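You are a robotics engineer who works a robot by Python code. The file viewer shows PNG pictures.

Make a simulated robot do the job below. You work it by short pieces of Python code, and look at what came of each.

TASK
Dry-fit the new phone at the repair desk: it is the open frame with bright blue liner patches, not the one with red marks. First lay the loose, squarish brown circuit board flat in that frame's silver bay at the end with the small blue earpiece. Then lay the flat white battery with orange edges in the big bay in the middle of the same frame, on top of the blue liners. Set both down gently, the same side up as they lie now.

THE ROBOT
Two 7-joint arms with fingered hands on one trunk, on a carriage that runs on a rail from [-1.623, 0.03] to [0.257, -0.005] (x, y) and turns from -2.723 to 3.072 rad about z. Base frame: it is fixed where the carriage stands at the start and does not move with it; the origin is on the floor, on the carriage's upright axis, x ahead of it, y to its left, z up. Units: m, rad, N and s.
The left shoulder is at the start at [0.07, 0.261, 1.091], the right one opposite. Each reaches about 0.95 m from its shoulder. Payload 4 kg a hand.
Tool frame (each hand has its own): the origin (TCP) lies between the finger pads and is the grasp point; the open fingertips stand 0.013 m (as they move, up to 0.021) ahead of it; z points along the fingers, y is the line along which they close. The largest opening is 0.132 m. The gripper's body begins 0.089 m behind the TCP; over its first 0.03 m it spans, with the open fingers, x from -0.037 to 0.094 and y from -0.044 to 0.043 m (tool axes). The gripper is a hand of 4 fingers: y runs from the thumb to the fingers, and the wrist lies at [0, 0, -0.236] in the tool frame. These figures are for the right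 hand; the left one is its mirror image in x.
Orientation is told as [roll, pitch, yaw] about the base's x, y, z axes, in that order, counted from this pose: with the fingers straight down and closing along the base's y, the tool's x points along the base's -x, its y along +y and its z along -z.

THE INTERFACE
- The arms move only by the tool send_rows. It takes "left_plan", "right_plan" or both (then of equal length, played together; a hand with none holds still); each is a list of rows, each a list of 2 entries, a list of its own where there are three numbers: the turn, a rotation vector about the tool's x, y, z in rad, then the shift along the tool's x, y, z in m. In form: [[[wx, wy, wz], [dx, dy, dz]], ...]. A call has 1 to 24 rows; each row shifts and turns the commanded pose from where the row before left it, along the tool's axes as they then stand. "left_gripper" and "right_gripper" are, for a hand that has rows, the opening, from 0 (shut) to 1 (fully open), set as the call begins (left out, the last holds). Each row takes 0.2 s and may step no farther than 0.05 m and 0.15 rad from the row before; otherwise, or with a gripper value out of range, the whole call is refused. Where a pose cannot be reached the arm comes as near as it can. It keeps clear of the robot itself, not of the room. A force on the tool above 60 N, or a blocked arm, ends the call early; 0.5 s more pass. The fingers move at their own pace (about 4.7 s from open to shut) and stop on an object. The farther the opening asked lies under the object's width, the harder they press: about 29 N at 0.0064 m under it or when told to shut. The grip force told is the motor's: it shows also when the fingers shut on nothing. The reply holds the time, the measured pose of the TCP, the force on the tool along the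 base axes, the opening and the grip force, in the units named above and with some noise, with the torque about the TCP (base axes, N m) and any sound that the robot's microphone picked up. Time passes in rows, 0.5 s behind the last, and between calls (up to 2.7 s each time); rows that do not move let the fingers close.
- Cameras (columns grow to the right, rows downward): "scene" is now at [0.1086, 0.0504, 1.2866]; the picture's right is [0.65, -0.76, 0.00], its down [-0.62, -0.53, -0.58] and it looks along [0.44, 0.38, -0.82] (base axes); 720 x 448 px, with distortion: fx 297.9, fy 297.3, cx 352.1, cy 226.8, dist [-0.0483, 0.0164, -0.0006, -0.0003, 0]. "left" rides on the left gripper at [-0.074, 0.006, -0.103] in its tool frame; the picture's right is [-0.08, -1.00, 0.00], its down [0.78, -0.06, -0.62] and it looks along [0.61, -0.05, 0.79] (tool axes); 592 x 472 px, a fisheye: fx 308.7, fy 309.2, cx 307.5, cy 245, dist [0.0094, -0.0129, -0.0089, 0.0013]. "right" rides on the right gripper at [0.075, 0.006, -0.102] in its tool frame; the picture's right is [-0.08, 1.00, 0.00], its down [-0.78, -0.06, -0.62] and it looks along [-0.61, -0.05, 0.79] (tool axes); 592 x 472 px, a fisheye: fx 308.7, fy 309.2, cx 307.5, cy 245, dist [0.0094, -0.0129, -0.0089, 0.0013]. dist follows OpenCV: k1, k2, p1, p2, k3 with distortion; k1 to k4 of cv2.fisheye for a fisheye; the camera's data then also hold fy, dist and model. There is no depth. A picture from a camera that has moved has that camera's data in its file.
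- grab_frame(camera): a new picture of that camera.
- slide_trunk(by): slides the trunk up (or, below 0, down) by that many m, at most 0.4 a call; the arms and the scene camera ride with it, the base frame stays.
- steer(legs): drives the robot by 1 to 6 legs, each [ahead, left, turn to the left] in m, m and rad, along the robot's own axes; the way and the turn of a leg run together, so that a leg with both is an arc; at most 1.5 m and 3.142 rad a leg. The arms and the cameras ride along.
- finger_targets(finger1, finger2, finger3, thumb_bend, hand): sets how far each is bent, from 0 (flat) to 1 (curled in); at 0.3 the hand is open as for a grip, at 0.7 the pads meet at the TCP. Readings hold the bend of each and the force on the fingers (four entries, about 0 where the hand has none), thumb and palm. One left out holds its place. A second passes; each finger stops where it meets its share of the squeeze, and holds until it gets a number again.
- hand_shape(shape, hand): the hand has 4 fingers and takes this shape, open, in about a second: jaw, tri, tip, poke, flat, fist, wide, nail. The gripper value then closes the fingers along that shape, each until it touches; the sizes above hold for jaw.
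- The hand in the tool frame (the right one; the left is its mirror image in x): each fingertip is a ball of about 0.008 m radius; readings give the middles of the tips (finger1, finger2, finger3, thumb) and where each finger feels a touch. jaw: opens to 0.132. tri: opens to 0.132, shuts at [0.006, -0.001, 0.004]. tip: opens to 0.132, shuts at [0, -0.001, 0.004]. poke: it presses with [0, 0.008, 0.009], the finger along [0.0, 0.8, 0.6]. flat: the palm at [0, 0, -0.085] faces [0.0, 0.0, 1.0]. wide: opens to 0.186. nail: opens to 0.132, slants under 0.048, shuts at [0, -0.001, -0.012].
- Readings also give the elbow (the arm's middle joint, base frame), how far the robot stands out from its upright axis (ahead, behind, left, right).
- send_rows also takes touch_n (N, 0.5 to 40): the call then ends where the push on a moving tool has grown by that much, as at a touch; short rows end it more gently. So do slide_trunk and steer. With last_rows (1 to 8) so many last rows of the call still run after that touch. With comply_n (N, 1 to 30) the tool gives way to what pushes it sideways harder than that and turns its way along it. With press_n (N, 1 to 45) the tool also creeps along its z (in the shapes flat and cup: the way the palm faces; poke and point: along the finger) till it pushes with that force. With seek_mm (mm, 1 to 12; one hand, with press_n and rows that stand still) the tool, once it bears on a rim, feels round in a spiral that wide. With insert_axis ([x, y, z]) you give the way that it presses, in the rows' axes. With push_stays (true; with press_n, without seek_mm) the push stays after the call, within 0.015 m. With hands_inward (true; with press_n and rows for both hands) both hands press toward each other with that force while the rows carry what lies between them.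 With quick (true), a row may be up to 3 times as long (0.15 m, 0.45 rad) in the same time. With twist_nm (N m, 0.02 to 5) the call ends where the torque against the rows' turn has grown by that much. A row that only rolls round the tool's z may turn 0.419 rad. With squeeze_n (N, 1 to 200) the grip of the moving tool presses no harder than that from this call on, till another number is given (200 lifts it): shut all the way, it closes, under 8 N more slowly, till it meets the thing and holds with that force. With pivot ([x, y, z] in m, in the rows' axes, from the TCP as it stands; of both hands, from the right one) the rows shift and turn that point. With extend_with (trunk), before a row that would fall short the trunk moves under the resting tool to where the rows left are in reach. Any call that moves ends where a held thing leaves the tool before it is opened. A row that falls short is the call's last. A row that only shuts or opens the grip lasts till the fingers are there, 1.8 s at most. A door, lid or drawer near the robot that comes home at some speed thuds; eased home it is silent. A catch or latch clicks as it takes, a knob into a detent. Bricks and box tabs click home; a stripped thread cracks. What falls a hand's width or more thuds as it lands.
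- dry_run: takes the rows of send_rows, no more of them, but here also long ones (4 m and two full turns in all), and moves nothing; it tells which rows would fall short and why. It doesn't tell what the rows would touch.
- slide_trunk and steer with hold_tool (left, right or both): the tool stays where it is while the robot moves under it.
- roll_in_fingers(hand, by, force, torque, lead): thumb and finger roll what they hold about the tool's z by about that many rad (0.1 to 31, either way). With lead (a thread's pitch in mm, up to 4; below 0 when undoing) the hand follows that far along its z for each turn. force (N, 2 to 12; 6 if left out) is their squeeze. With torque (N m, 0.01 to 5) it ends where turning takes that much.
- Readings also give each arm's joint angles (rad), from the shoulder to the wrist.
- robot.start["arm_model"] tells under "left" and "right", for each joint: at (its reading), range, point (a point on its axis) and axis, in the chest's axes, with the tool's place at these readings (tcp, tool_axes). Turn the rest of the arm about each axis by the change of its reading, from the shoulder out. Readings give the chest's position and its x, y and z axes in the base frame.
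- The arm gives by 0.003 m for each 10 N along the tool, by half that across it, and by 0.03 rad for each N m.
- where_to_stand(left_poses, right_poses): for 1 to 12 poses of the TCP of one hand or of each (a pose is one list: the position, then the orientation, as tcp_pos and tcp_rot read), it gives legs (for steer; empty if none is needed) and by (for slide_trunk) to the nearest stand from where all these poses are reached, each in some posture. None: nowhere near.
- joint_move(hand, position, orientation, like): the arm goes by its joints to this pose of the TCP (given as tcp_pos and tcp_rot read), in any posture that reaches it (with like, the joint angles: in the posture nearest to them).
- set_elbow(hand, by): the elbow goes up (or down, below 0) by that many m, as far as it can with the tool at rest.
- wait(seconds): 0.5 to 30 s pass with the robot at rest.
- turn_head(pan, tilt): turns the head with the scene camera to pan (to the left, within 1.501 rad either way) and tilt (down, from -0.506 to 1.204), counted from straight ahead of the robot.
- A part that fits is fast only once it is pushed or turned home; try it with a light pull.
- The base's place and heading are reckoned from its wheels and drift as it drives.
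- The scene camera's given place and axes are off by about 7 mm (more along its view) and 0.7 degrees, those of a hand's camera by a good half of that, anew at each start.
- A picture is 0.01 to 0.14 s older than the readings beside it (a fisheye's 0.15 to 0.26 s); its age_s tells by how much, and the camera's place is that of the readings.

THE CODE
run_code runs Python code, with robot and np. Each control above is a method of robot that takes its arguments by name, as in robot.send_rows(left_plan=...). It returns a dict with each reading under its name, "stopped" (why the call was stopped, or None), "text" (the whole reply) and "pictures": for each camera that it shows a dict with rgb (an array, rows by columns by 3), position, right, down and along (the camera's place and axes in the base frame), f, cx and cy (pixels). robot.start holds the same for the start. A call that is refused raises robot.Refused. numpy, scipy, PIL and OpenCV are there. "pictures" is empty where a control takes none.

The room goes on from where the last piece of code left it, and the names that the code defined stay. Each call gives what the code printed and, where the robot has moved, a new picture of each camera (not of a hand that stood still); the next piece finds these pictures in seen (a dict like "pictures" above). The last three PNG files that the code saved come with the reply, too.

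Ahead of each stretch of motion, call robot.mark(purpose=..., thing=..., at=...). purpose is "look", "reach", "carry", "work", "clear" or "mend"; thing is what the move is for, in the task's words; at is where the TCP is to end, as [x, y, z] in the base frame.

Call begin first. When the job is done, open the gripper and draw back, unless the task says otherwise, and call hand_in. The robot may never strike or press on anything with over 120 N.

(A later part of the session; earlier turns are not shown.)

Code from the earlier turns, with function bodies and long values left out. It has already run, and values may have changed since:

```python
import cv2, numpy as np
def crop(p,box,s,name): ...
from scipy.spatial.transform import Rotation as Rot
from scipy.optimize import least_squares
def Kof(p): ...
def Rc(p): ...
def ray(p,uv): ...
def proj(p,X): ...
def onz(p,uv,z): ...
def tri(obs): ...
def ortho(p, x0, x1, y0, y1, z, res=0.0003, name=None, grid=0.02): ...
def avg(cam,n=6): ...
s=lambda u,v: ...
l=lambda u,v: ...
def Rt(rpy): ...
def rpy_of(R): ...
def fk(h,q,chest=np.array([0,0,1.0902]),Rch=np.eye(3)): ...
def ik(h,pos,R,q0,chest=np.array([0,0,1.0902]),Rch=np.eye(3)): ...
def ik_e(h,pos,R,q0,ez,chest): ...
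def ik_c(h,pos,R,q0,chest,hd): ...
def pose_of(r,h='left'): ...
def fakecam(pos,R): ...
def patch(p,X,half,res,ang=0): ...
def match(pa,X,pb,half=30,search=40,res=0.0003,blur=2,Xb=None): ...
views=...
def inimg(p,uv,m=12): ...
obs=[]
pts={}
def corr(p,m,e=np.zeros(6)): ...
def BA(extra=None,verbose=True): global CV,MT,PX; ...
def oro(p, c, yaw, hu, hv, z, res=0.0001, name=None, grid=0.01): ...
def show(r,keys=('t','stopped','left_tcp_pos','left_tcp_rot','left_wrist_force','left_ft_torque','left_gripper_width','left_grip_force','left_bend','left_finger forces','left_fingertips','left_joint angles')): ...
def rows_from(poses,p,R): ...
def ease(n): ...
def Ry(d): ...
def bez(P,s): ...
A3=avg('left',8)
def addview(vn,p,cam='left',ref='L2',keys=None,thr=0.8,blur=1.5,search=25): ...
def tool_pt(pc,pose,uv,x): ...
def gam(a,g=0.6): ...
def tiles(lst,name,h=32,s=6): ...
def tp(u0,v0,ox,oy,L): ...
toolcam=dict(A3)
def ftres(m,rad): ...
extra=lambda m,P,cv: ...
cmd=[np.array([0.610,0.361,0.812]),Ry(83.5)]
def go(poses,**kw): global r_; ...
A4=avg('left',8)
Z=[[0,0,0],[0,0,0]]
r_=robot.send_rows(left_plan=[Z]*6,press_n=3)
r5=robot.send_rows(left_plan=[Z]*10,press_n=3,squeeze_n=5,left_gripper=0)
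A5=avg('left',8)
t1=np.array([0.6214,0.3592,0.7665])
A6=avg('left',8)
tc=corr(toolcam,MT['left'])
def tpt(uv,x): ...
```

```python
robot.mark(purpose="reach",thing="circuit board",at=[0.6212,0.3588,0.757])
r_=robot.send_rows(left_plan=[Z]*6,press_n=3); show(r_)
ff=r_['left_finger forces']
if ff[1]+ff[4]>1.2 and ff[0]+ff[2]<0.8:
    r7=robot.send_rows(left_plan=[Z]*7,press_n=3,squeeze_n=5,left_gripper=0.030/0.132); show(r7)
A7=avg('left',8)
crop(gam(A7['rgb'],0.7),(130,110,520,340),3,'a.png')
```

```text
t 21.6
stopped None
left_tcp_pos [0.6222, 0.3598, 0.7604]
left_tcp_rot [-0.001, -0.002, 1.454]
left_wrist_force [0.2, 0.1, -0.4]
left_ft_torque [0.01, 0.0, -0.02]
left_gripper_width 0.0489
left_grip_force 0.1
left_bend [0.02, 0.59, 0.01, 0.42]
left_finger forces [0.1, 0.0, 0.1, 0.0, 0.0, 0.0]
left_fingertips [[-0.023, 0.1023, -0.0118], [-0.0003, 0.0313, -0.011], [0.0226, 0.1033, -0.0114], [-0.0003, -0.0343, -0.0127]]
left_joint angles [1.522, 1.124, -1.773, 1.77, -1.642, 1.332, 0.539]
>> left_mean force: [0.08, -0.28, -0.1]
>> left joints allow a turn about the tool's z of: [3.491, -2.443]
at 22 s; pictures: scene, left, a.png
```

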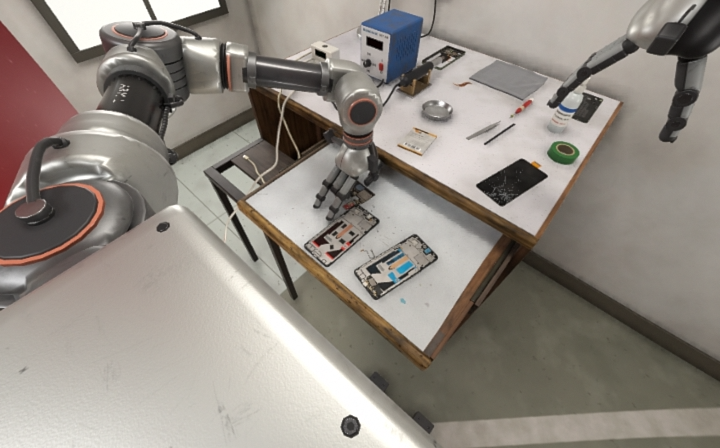

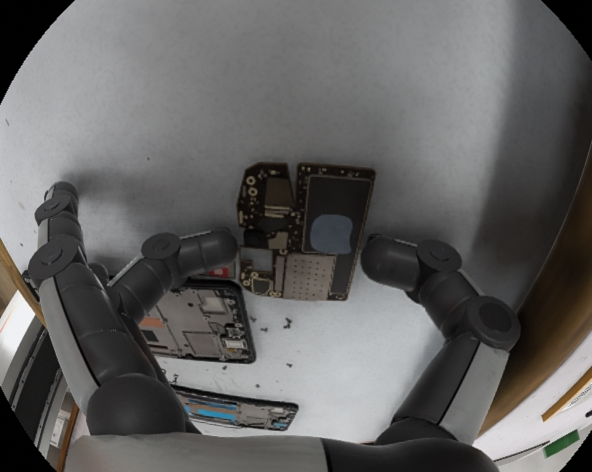

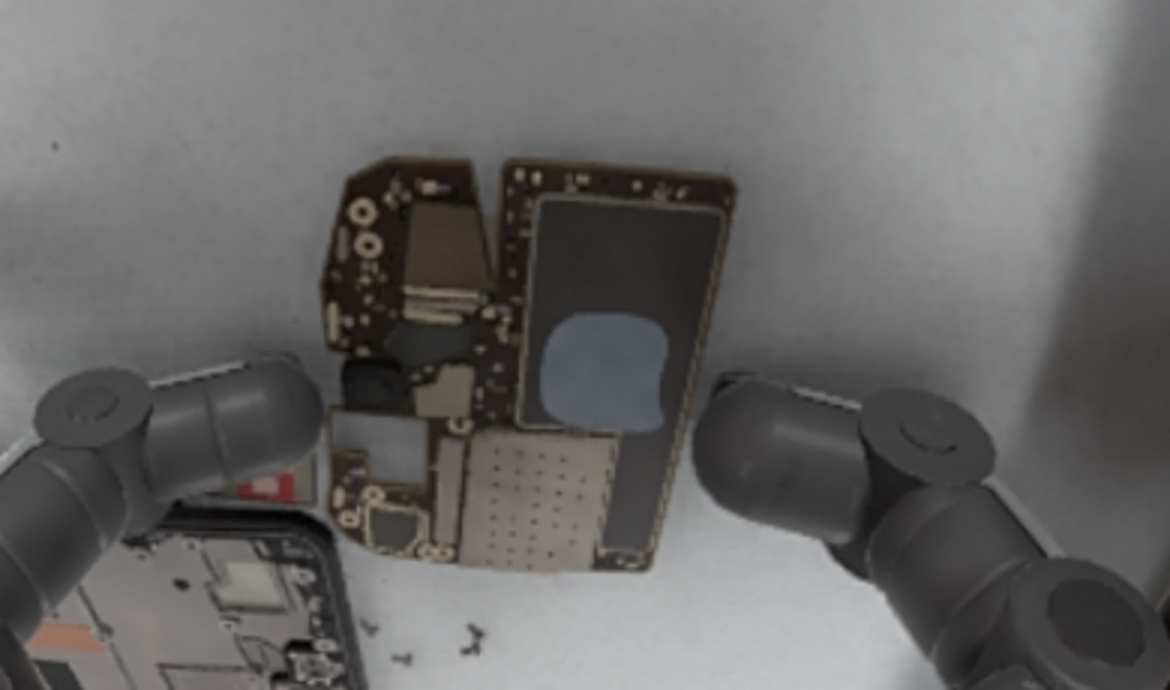

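```python
r_=robot.send_rows(left_plan=[Z]*9,press_n=3); show(r_)
ff=r_['left_finger forces']
if ff[1]+ff[4]>1.2 and ff[0]+ff[2]<0.8:
    r7=robot.send_rows(left_plan=[Z]*7,press_n=3,squeeze_n=5,left_gripper=0.030/0.132); show(r7)
A7=avg('left',8)
crop(gam(A7['rgb'],0.7),(130,110,520,340),3,'a.png')
```

```text
t 23.6
stopped None
left_tcp_pos [0.621, 0.3581, 0.758]
left_tcp_rot [0.003, -0.001, 1.455]
left_wrist_force [-0.7, 0.9, 4.1]
left_ft_torque [-0.01, 0.09, 0.0]
left_gripper_width 0.0487
left_grip_force 0.0
left_bend [0.02, 0.59, 0.01, 0.42]
left_finger forces [0.0, 4.1, 0.0, 0.0, 0.0, 0.0]
left_fingertips [[-0.023, 0.1023, -0.0118], [-0.0003, 0.0313, -0.011], [0.0226, 0.1033, -0.0114], [-0.0003, -0.0343, -0.0127]]
left_joint angles [1.518, 1.122, -1.773, 1.766, -1.642, 1.332, 0.538]
>> left_mean force: [-0.05, 0.44, 2.15]
>> left_touch: [-, [-0.0003, 0.0277, -0.0018], -, -]
>> left joints allow a turn about the tool's z of: [3.491, -2.443]
t 25.6
stopped None
left_tcp_pos [0.6209, 0.3598, 0.759]
left_tcp_rot [0.01, 0.001, 1.454]
left_wrist_force [-2.8, 0.1, 3.4]
left_ft_torque [0.05, 0.4, 0.02]
left_gripper_width 0.0424
left_grip_force 4.6
left_bend [0.07, 0.61, 0.07, 0.43]
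left_finger forces [2.1, 7.8, 2.0, 0.0, 4.8, 0.0]
left_fingertips [[-0.0233, 0.0963, -0.0062], [-0.0003, 0.0303, -0.0116], [0.0228, 0.0964, -0.0057], [-0.0002, -0.0305, -0.0117]]
left_joint angles [1.52, 1.119, -1.773, 1.761, -1.634, 1.342, 0.532]
>> left_mean force: [-1.2, 0.35, 3.96]
>> left_touch: [[-0.0232, 0.096, -0.0001], [0.0, 0.0266, -0.004], [0.0226, 0.0961, 0.0001], [0.0009, -0.0236, -0.0034]]
>> left joints allow a turn about the tool's z of: [3.491, -2.443]
at 26 s; pictures: scene, left, a.png
```

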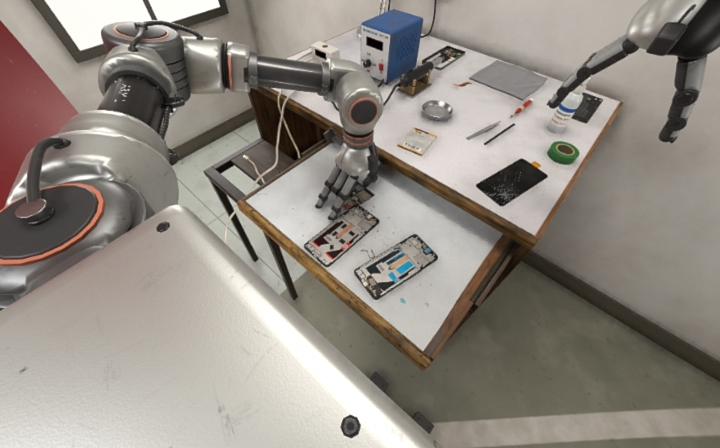

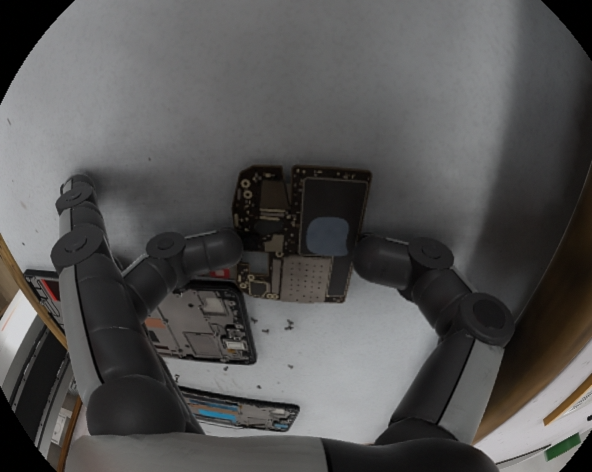

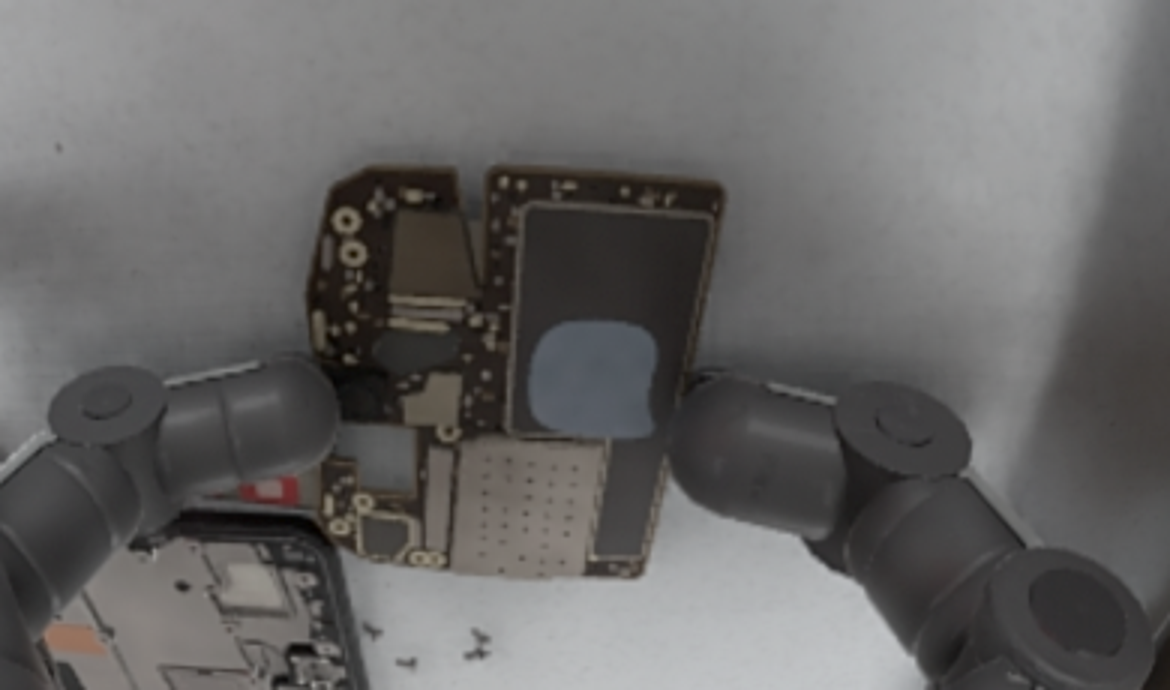

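```python
robot.mark(purpose="carry",thing="circuit board",at=[0.6214,0.3592,0.783])
cmd[:]=[np.array([0.6214,0.3592,0.758]),Ry(83.5)]
r8=go([(cmd[0]+[0,0,d],Ry(83.5)) for d in [0.003,0.009,0.017,0.025]])
A8=avg('left',8)
crop(gam(A8['rgb'],0.7),(130,110,520,340),3,'a.png')
```

```text
t 26.9
stopped stopped in row 4 (left hand): the held thing left the tool; the commanded pose is now the measured one
left_tcp_pos [0.62, 0.3591, 0.7823]
left_tcp_rot [-0.002, -0.001, 1.451]
left_wrist_force [-0.6, 0.3, -0.6]
left_ft_torque [0.01, 0.01, 0.03]
left_gripper_width 0.0337
left_grip_force 0.1
left_bend [0.08, 0.66, 0.08, 0.5]
left_finger forces [0.0, 0.1, 0.0, 0.0, 0.0, 0.1]
left_fingertips [[-0.0233, 0.0953, -0.0065], [0.0004, 0.0228, -0.0112], [0.0235, 0.0949, -0.0062], [-0.0004, -0.0251, -0.013]]
left_joint angles [1.553, 1.138, -1.747, 1.789, -1.62, 1.384, 0.541]
>> left joints allow a turn about the tool's z of: [3.491, -2.443]
>> stopped in row 4 (left hand): the held thing left the tool; the commanded pose is now the measured one
at 27 s; pictures: scene, left, a.png
```

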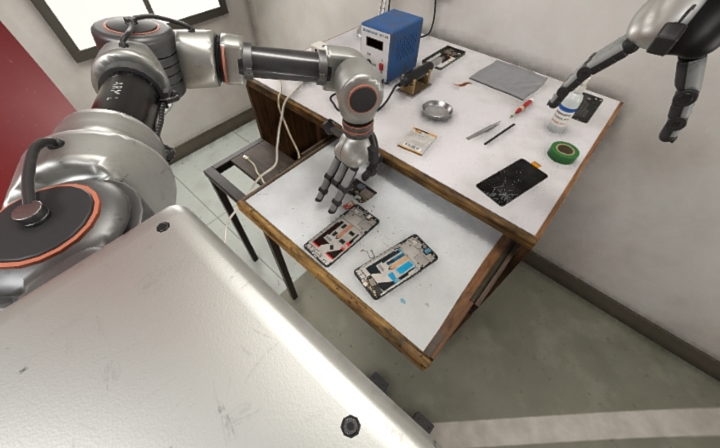

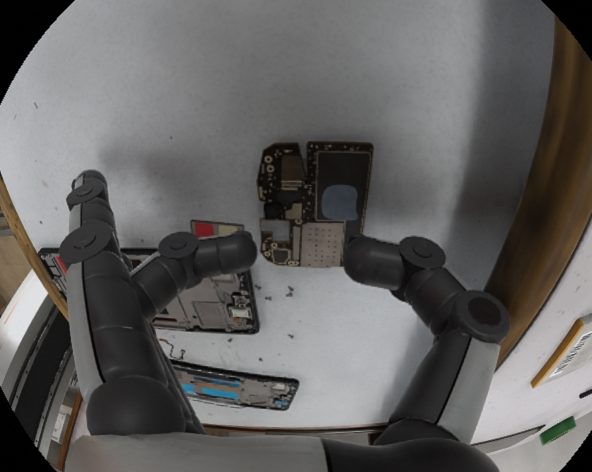

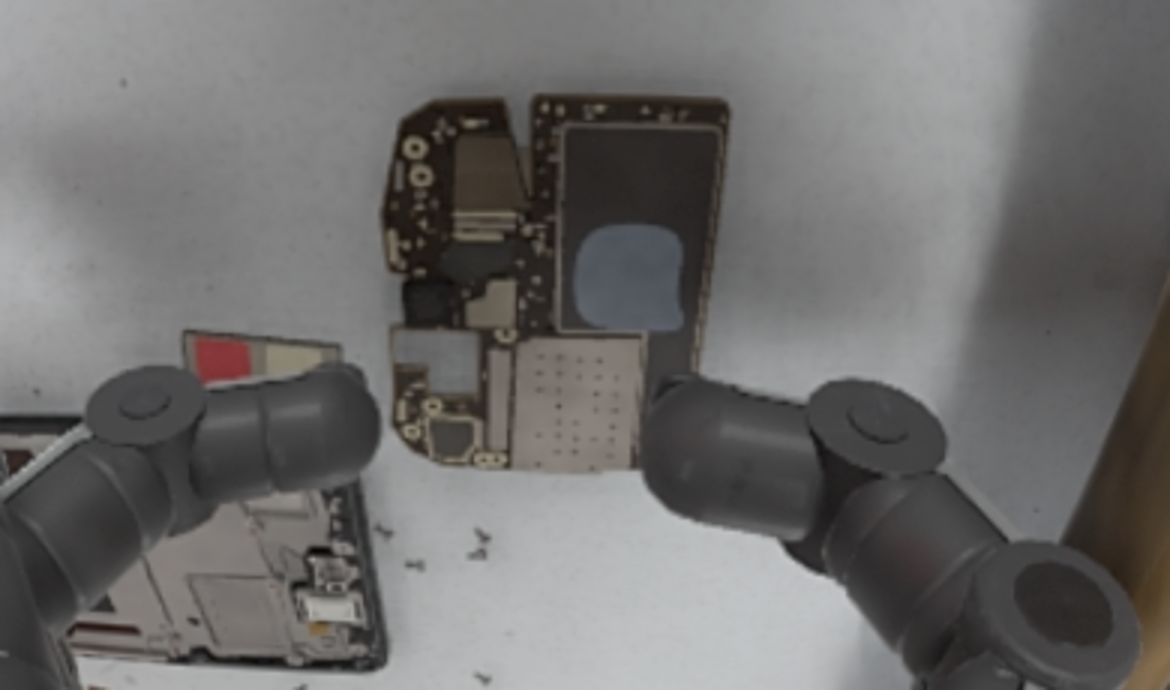

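```python
BK=['blob','bcorner','bcorner2','hole','bring','bshield']
def locate(p,refs,thr=0.75,search=25,half=22,verbose=True,sig=(0.004,0.0015)):
    # correct one view's pose from fixed scene points; refs: list of (reference camera, point)
    pc=corr(p,MT['left']); O=[]
    for pr,X in refs:
        X=np.array(X)
        if not inimg(pc,proj(pc,X)[0]): continue
        u,v=match(pr,X,pc,half=half,search=search,blur=1.2)
        if v>thr: O.append((X,u))
    X=np.array([o[0] for o in O]);U=np.array([o[1] for o in O])
    s=least_squares(lambda e:np.r_[(proj(corr(p,MT['left'],e),X)-U).ravel()/0.4,e[:3]/sig[0],e[3:]/sig[1]],np.zeros(6),loss='soft_l1',x_scale=0.001)
    c=corr(p,MT['left'],s.x)
    if verbose: print('locate',len(O),s.x,np.linalg.norm(proj(c,X)-U,axis=1).round(1))
    return c
def toolpose(c):
    R=Rc(c)@Rc(tc).T; return c['position']-R@tc['position'],R
L4=CV['L4']
refs=[(L4,PX[k]) for k in ['scr1','scr2','scr3','rear']]+[(L4,onz(L4,uv,z)[0]) for uv,z in [((158,149),0.7575),((21,115),0.7575),((193,288),0.7597),((215,290),0.7597),((263,313),0.758)]]
C8=locate(A8,refs,thr=0.7); C7=locate(A7,refs,thr=0.7); C6=locate(A6,refs,thr=0.7)
for c in [L4,C6,C7,C8]:
    p,R=toolpose(c); print(p,rpy_of(R))
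oro(C8,(0.626,0.359),-5,0.045,0.048,0.759,name='b.png')
crop(gam(A8['rgb']),(440,60,592,420),3,'a.png')
crop(gam(A6['rgb']),(440,60,592,420),3,'c.png')
```

```text
locate 7 [-0.0002 -0.0006  0.0005 -0.0007 -0.0002 -0.0031] [0.1 0.3 0.1 0.5 0.1 0.1 0.2]
locate 7 [ 0.0025 -0.0006 -0.001  -0.0006 -0.0002 -0.0038] [0.3 0.3 0.3 0.2 0.3 0.4 0.4]
locate 9 [ 0.0004 -0.0001  0.0022 -0.0021 -0.0001 -0.0022] [0.1 0.1 0.2 0.1 0.1 0.2 0.1 0.2 0.1]
[0.6217 0.3605 0.7696] [-0.0024  0.0001  1.4573]
[0.6203 0.3598 0.7624] [-0.0011 -0.0001  1.4556]
[0.6196 0.3598 0.7562] [ 0.012  -0.0034  1.4533]
[0.62   0.3595 0.781 ] [-0.0011 -0.0012  1.4542]
at 27 s; pictures: b.png, a.png, c.png
```

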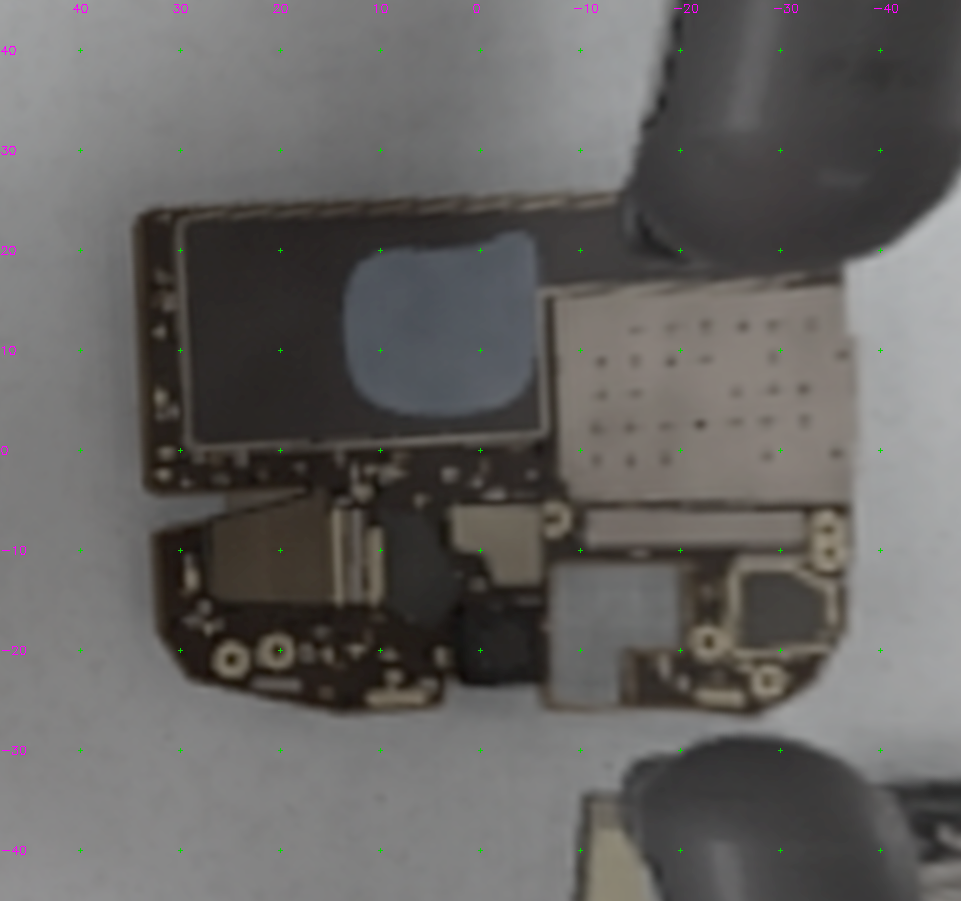

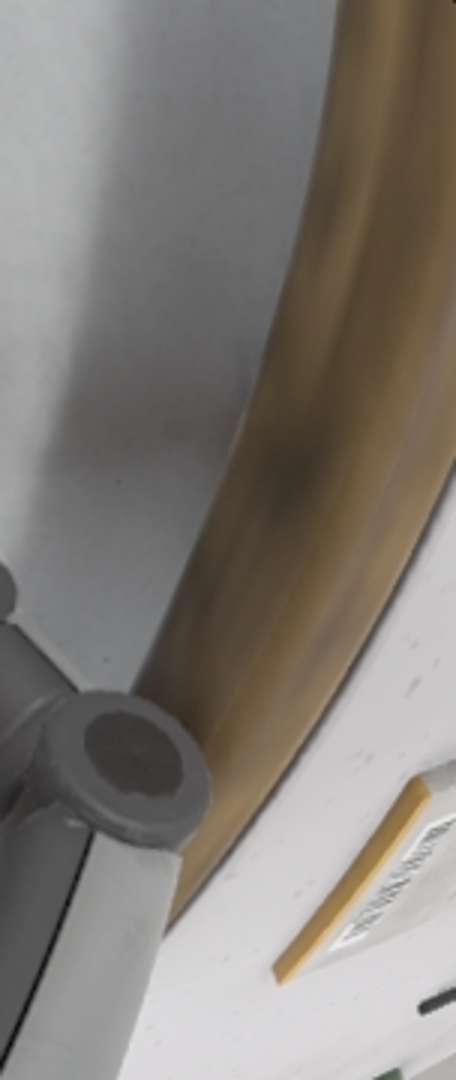

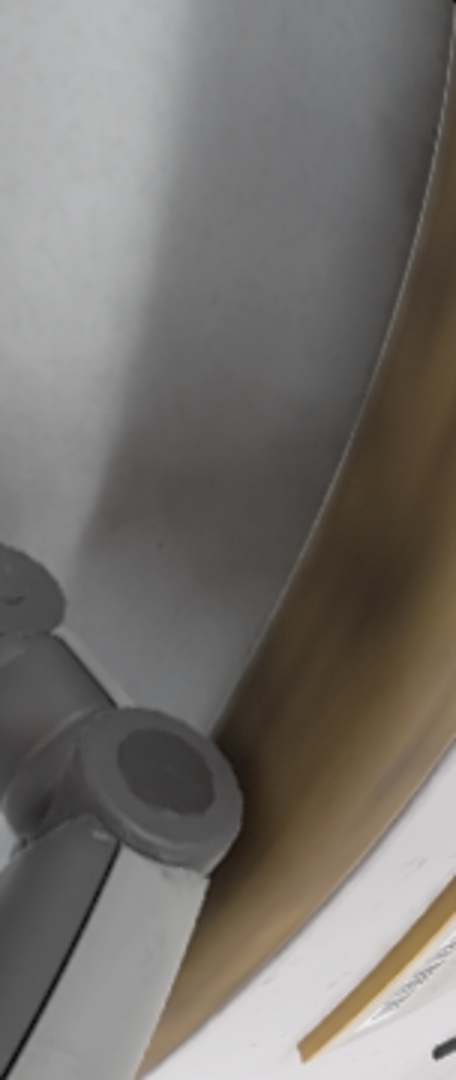

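```python
VS={'L3':np.r_[0.0015,0.0015,0.01,0.001,0.001,0.002],'L4':np.r_[[0.0015]*3,0.0007,0.0007,0.004],'L8':np.r_[[0.0015]*3,0.0007,0.0007,0.003],'L2':np.r_[[0.002]*3,[0.001]*3]}
def BA(extra=None,verbose=True):
    global MT,CV,PX
    pk=sorted({o[0] for o in obs}); vk=list(views); cams=['left','right','scene']
    def unpack(x):
        m={c:x[6*i:6*i+6] for i,c in enumerate(cams)}; odo=x[18:20]
        e={v:x[20+6*i:26+6*i] for i,v in enumerate(vk)}; n=20+6*len(vk)
        P={k:x[n+3*i:n+3*i+3] for i,k in enumerate(pk)}
        cv={v:corr(views[v][0],m[views[v][1]],e[v]+(np.r_[0,0,0,odo,0] if views[v][2]==0 else 0)) for v in vk}
        return m,odo,e,P,cv
    byv={v:[o for o in obs if o[1]==v] for v in vk}
    def f(x):
        m,odo,e,P,cv=unpack(x); r=[]
        for v in vk:
            if byv[v]: r.append(((proj(cv[v],[P[o[0]] for o in byv[v]])-np.array([o[2] for o in byv[v]]))/np.array([o[3] for o in byv[v]])[:,None]).ravel())
        for c in cams: r.append(m[c]/(np.r_[[0.012]*3,[0.007]*3] if c=='scene' else np.r_[[0.006]*3,[0.0035]*3]))
        r.append(odo/0.003)
        for v in vk: r.append(e[v]/VS.get(v,np.r_[[0.0012]*3,[0.0006]*3]))
        r.append(np.concatenate([(P[k]-pts[k])/0.1 for k in pk]))
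        if extra: r.append(extra(m,P,cv))
        return np.concatenate(r)
    x0=np.r_[np.concatenate([MT[c] for c in cams]),np.zeros(2+6*len(vk)),np.concatenate([PX.get(k,pts[k]) for k in pk])]
    s=least_squares(f,x0,loss='soft_l1',f_scale=1.5,x_scale=0.001,max_nfev=40)
    MT,odo,e,PX,CV=unpack(s.x)
    if verbose:
        print(MT,odo,s.cost)
        for v in vk:
            if byv[v]: print(v,len(byv[v]),np.median(np.linalg.norm(proj(CV[v],[PX[o[0]] for o in byv[v]])-np.array([o[2] for o in byv[v]]),axis=1)).round(2),e[v])
        print({k:round(PX[k][2],4) for k in pk})
for k,uv,z in [('spA',(158,149),0.7575),('spB',(21,115),0.7575),('rdot',(193,288),0.7597),('rcam',(215,290),0.7597)]:
    pts[k]=PX[k]=onz(L4,uv,z)[0]; obs.append((k,'L4',np.array(uv,float),0.5))
FK_=['scr1','scr2','scr3','rear','spA','spB','rdot','rcam']
addview('L3',A3,ref='L4',keys=FK_[4:])
addview('L6',A6,ref='L4',keys=FK_+BK)
addview('L7',A7,ref='L4',keys=FK_)
addview('L8',A8,ref='L4',keys=FK_)
BA(extra); tc=corr(toolcam,MT['left'])
def planeof(c,uvs):
    d=ray(c,uvs); n=np.linalg.svd(d)[2][-1]; return n,n@c['position']
cc=lambda L:[((x+.5)/3-.5+440,(y+.5)/3-.5+60) for x,y in L]
bot=[planeof(CV['L8'],cc([(335,20),(275,320),(140,680)])),planeof(CV['L6'],cc([(448,60),(355,420),(218,725)])),planeof(CV['L3'],[(527,10),(508,177),(471,276)]),planeof(CV['L1'],[(380,46),(480,71)])]
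A_=np.array([[n[0],n[2]] for n,d in bot]); b_=np.array([d-n[1]*0.355 for n,d in bot]); x_=np.linalg.lstsq(A_,b_,rcond=None)[0]; print('edge bottom',x_,A_@x_-b_)
print('knuckle',tpt([(521,328)],-0.011),tpt([(521,328)],-0.009))
oro(CV['L8'],(0.626,0.359),-2.5,0.045,0.048,PX['bring'][2],name='b.png');
```

```text
[('spA', 0.91), ('spB', 0.98), ('rdot', 0.48), ('rcam', 0.94)]
[('scr1', 0.98), ('scr2', 0.98), ('scr3', 0.93), ('rear', 0.98), ('spA', 0.98), ('spB', 0.98), ('rdot', 0.93), ('rcam', 0.97), ('blob', 0.98), ('bcorner', 1.0), ('bcorner2', 0.99), ('hole', 0.96), ('bring', 0.99)]
[('scr1', 0.97), ('scr2', 0), ('scr3', 0), ('rear', 0.97), ('spA', 0.96), ('spB', 0.48), ('rdot', 0.87), ('rcam', 0.94)]
[('scr1', 0.97), ('scr2', 0.99), ('scr3', 0.96), ('rear', 0.98), ('spA', 0.98), ('spB', 0.98), ('rdot', 0.17), ('rcam', 0)]
{'left': array([-0.0078, -0.0006,  0.0072,  0.0036, -0.002 , -0.0029]), 'right': array([-0.0021, -0.0078,  0.0048,  0.0031,  0.0053,  0.0008]), 'scene': array([ 0.0157, -0.0049, -0.0056,  0.0063, -0.0013, -0.0001])} [-0.0006  0.0006] 76.51803208717584
L0 14 0.18 [ 0.001  -0.0002 -0.0001  0.0001  0.0005 -0.0001]
R0 11 0.11 [-0.0003 -0.     -0.0002 -0.     -0.0004  0.0002]
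S0 16 0.21 [-0.0001 -0.      0.0001 -0.0001 -0.0001  0.    ]
L1 20 0.19 [-0.0004 -0.     -0.0002  0.     -0.0002  0.0001]
R1 6 0.31 [ 0.0003 -0.     -0.0001  0.0001  0.0005 -0.0001]
S1 19 0.2 [ 0.0002 -0.0001  0.      0.0001  0.     -0.    ]
L2 21 0.13 [ 0.0007  0.0007  0.0003 -0.0007  0.0008  0.0004]
L3 15 0.09 [-0.0003 -0.0001 -0.0195  0.0005 -0.0022  0.0014]
L4 13 0.15 [-0.0003 -0.0005  0.0004  0.0017  0.0003  0.0038]
L6 13 0.13 [ 0.      0.0004  0.0002 -0.0012 -0.0001  0.0004]
L7 5 0.23 [ 0.0004 -0.0001 -0.0001 -0.0001 -0.0001 -0.0015]
L8 6 0.13 [-0.0001 -0.0001 -0.0001  0.     -0.0001 -0.0006]
{'bcorner': np.float64(0.7618), 'bcorner2': np.float64(0.7616), 'bflex': np.float64(0.8357), 'blob': np.float64(0.763), 'bring': np.float64(0.7621), 'bshield': np.float64(0.763), 'code': np.float64(0.8357), 'crack': np.float64(0.8327), 'cu': np.float64(0.762), 'dark': np.float64(0.7623), 'ear': np.float64(0.7641), 'flex': np.float64(0.76), 'hole': np.float64(0.7615), 'liner': np.float64(0.7624), 'liner2': np.float64(0.763), 'rcam': np.float64(0.7629), 'rdiam': np.float64(0.7625), 'rdot': np.float64(0.765), 'rear': np.float64(0.765), 'rsq': np.float64(0.7623), 'rsq2': np.float64(0.764), 'sc1': np.float64(0.8303), 'sc2': np.float64(0.8314), 'scr1': np.float64(0.7605), 'scr2': np.float64(0.7604), 'scr3': np.float64(0.7612), 'sim': np.float64(0.7606), 'spA': np.float64(0.7593), 'spB': np.float64(0.7592), 'stain': np.float64(0.7605), 'tab': np.float64(0.8317)}
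edge bottom [0.6984 0.8087] [ 0.0001  0.0009  0.0012 -0.0003]
knuckle [[-0.011  -0.0717 -0.0568]] [[-0.009  -0.0739 -0.0554]]
at 27 s; pictures: b.png
```

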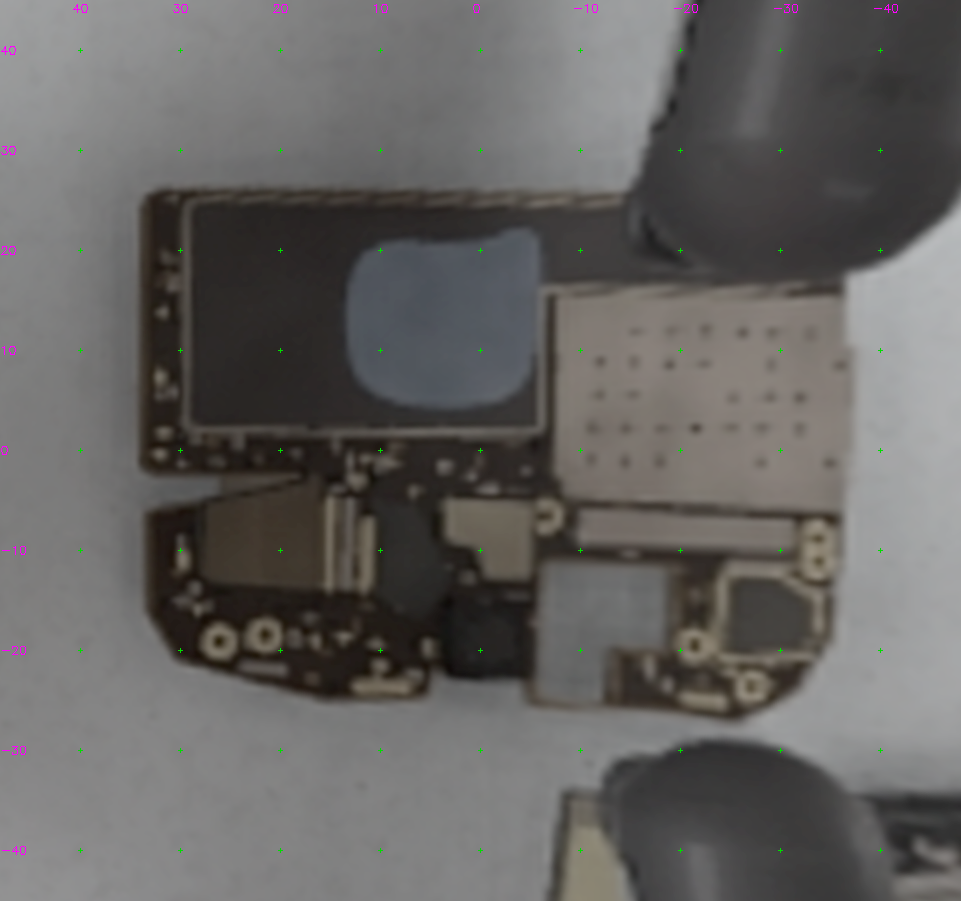

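```python
robot.mark(purpose="mend",thing="circuit board",at=[0.6254,0.359,0.758])
cmd[:]=[np.array([0.6203,0.3591,0.7820]),Rt([-0.001,-0.001,1.452])]
Rg=Rt([0.014,0,np.radians(87)])
def slerp(Ra,Rb,s): return Ra@Rot.from_rotvec(Rot.from_matrix(Ra.T@Rb).as_rotvec()*s).as_matrix()
def line(tgt,R,n,hold=1,via=()):
    L=[(bez([cmd[0],*via,tgt],s),slerp(cmd[1],R,s)) for s in ease(n)]
    return L+[L[-1]]*hold
r9=go(line([0.6252,0.359,0.7635],Rg,5,hold=2),left_gripper=0.0475/0.132,touch_n=3)
A9=avg('left',8)
refs=[(CV['L4'],onz(CV['L4'],[o for o in obs if o[0]==k and o[1]=='L4'][0][2],PX[k][2])[0]) for k in FK_]
C9=locate(A9,refs,thr=0.8); p,R=toolpose(C9); print(p,rpy_of(R))
oro(C9,p[:2],np.degrees(rpy_of(R)[2])-90,0.045,0.048,0.7617,name='b.png')
crop(gam(A9['rgb']),(190,190,410,290),5,'a.png')
```

```text
t 28.8
stopped stopped in row 7 (left hand): the force on the tool changed by as much as was asked; the commanded pose now lies on the row's line, as far along as the tool got
left_tcp_pos [0.6244, 0.3583, 0.7653]
left_tcp_rot [0.011, 0.003, 1.516]
left_wrist_force [-1.3, 0.0, 1.1]
left_ft_torque [0.0, -0.05, -0.01]
left_gripper_width 0.0488
left_grip_force 0.0
left_bend [0.01, 0.59, 0.0, 0.42]
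left_finger forces [0.1, 0.1, 0.0, 0.1, 1.4, 0.0]
left_fingertips [[-0.023, 0.1024, -0.0119], [-0.0005, 0.0321, -0.0107], [0.0225, 0.1031, -0.0112], [-0.0002, -0.0326, -0.0125]]
left_joint angles [1.52, 1.117, -1.754, 1.756, -1.63, 1.358, 0.592]
>> left_mean force: [-3.05, 0.0, 0.95]
>> left_touch: [-, -, -, [0.0006, -0.074, -0.0511]]
>> left joints allow a turn about the tool's z of: [3.491, -2.269]
>> stopped in row 7 (left hand): the force on the tool changed by as much as was asked; the commanded pose now lies on the row's line, as far along as the tool got
locate 6 [ 0.0013 -0.0002  0.0002  0.0015  0.0007 -0.001 ] [0.1 0.4 0.2 0.5 0.1 0.5]
[0.6239 0.3596 0.7652] [ 0.0103 -0.0003  1.5162]
at 29 s; pictures: scene, left, b.png, a.png
```

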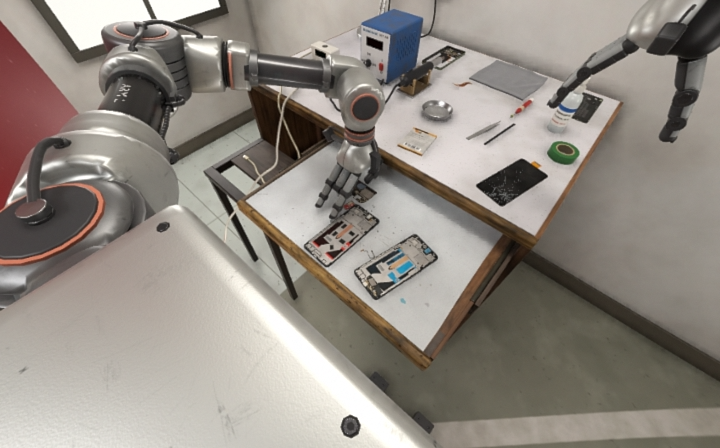

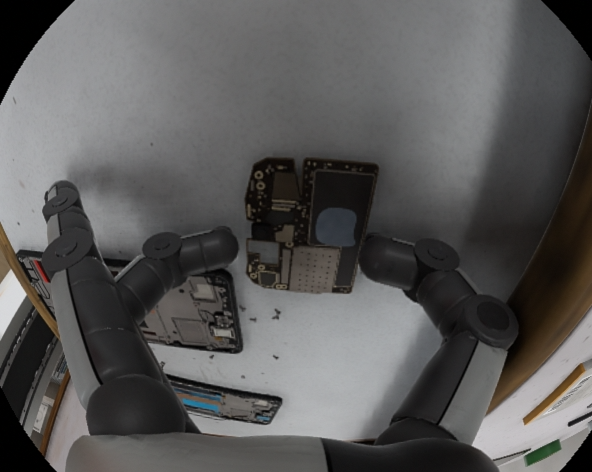

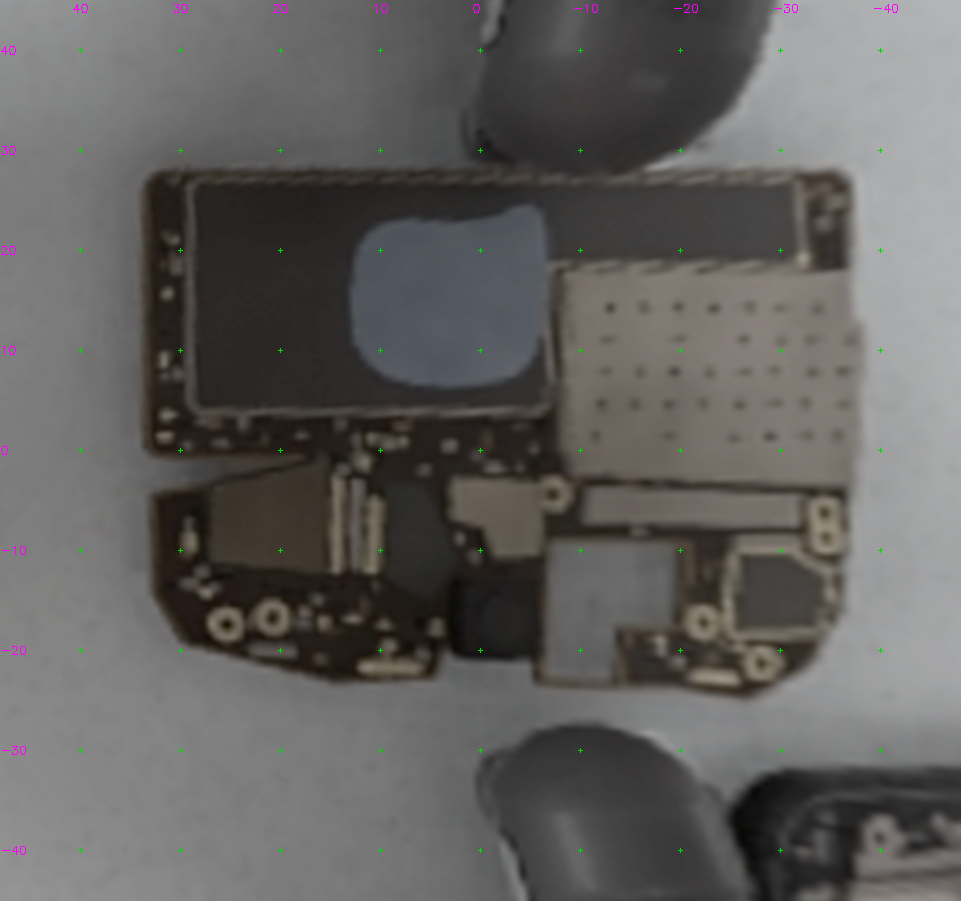

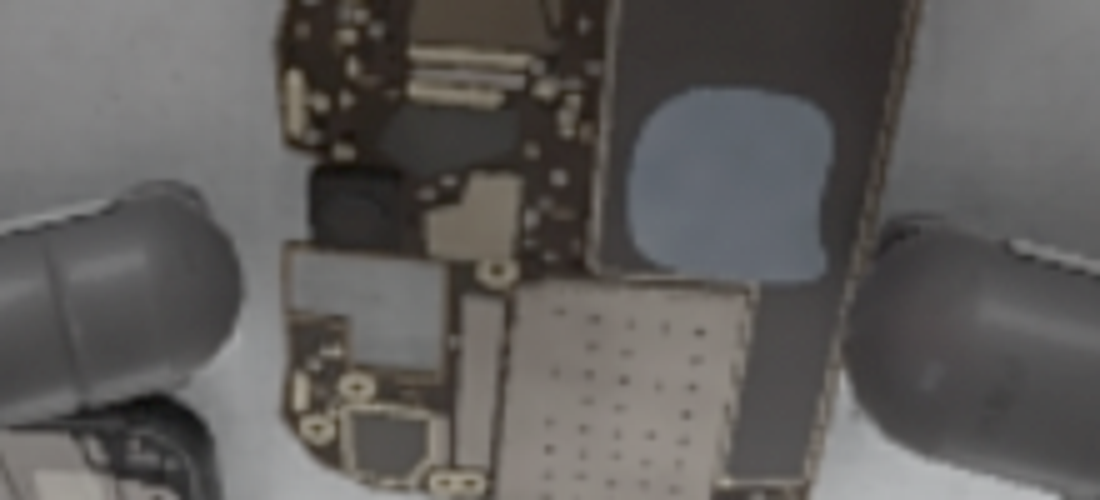

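```python
print('red rim',onz(C9,[(110,268),(130,269),(25,252)],0.7635))
robot.mark(purpose="mend",thing="circuit board",at=[0.6135,0.359,0.766])
cmd[:]=[np.array([0.6252,0.359,0.7645]),Rg]
Rp=Rt([0.014,0,np.radians(85.5)])
r_=go(line([0.6205,0.359,0.7675],Rp,3,hold=1),left_gripper=0.056/0.132)
A10=avg('left',6)
C10=locate(A10,refs,thr=0.8); p,R=toolpose(C10); print(p,rpy_of(R))
crop(gam(A10['rgb']),(190,190,410,290),5,'a.png')
```

```text
red rim [[0.5197 0.335  0.7635]
 [0.5336 0.3352 0.7635]
 [0.4444 0.3436 0.7635]]
t 29.8
stopped None
left_tcp_pos [0.6187, 0.3596, 0.7666]
left_tcp_rot [0.008, 0.002, 1.491]
left_wrist_force [0.5, -0.2, 0.0]
left_ft_torque [-0.04, -0.04, 0.03]
left_gripper_width 0.0558
left_grip_force 0.1
left_bend [0.01, 0.55, 0.0, 0.42]
left_finger forces [0.0, 0.1, 0.0, 0.1, 0.1, 0.1]
left_fingertips [[-0.023, 0.1024, -0.0119], [0.0002, 0.0359, -0.0059], [0.0225, 0.1031, -0.0112], [0.0, -0.0366, -0.0074]]
left_joint angles [1.524, 1.129, -1.752, 1.777, -1.634, 1.363, 0.578]
>> left joints allow a turn about the tool's z of: [3.491, -2.443]
locate 8 [ 0.0015  0.0008  0.0059  0.0005  0.0016 -0.0016] [0.1 0.3 0.2 0.4 0.3 0.1 0.4 0.3]
[0.6199 0.3595 0.7673] [ 0.0089 -0.001   1.4974]
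at 30 s; pictures: scene, left, a.png
```

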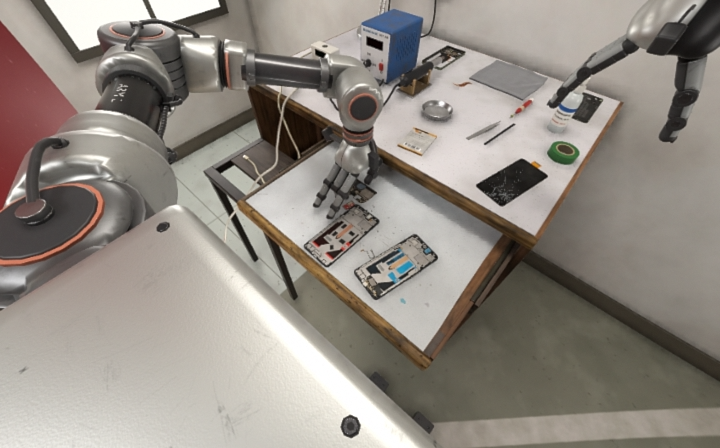

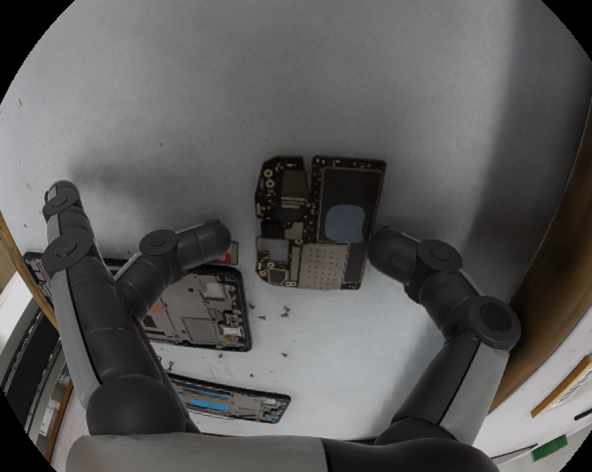

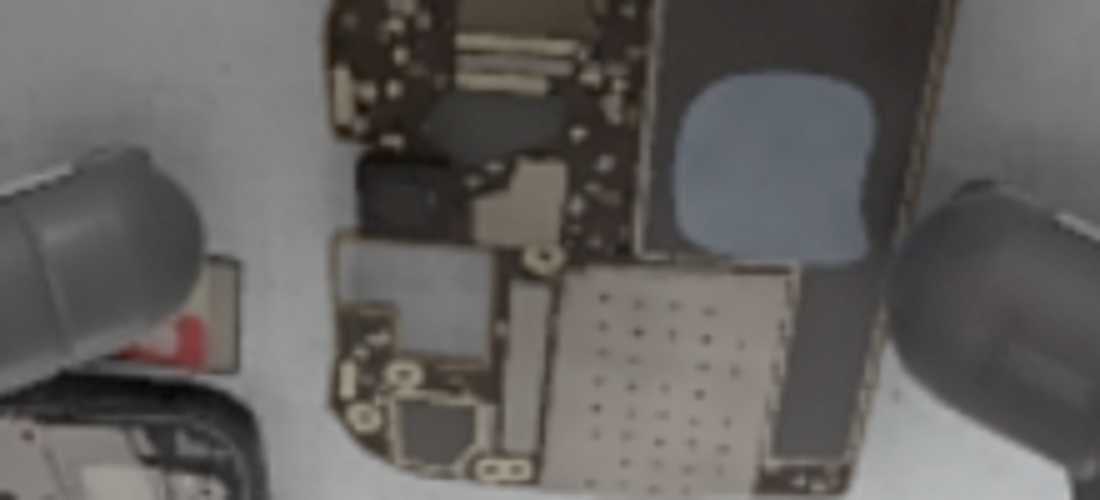

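```python
P_=[[0.621,0.3585,0.766],[0.6208,0.358,0.7648],[0.6195,0.358,0.7647],[0.6175,0.358,0.7647],[0.616,0.358,0.7647],[0.6152,0.358,0.7647],[0.6152,0.358,0.7647]]
r_=go([(np.array(a),Rp) for a in P_],touch_n=6)
A11=avg('left',6)
C11=locate(A11,refs,thr=0.8); p,R=toolpose(C11); print(p,rpy_of(R))
crop(gam(A11['rgb']),(190,190,410,290),5,'a.png')
oro(C11,(0.622,0.359),-4.5,0.045,0.048,0.7617,name='b.png');
```

```text
t 31.4
stopped None
left_tcp_pos [0.6142, 0.357, 0.7652]
left_tcp_rot [0.008, 0.002, 1.491]
left_wrist_force [0.0, 0.1, 0.2]
left_ft_torque [-0.01, -0.02, 0.01]
left_gripper_width 0.0559
left_grip_force 0.2
left_bend [0.01, 0.55, 0.0, 0.42]
left_finger forces [0.0, 0.0, 0.1, 0.0, 0.0, 0.1]
left_fingertips [[-0.023, 0.1024, -0.0119], [0.0002, 0.0359, -0.0059], [0.0225, 0.1031, -0.0112], [0.0, -0.0366, -0.0074]]
left_joint angles [1.518, 1.134, -1.752, 1.789, -1.639, 1.36, 0.585]
>> left joints allow a turn about the tool's z of: [3.491, -2.443]
locate 8 [-0.0001 -0.0008  0.0043 -0.     -0.0001 -0.0002] [ 0.2  0.9  0.3  0.3 16.1  0.3  1.1  0.7]
[0.6148 0.3591 0.7659] [0.0072 0.0013 1.4953]
at 31 s; pictures: scene, left, a.png, b.png
```

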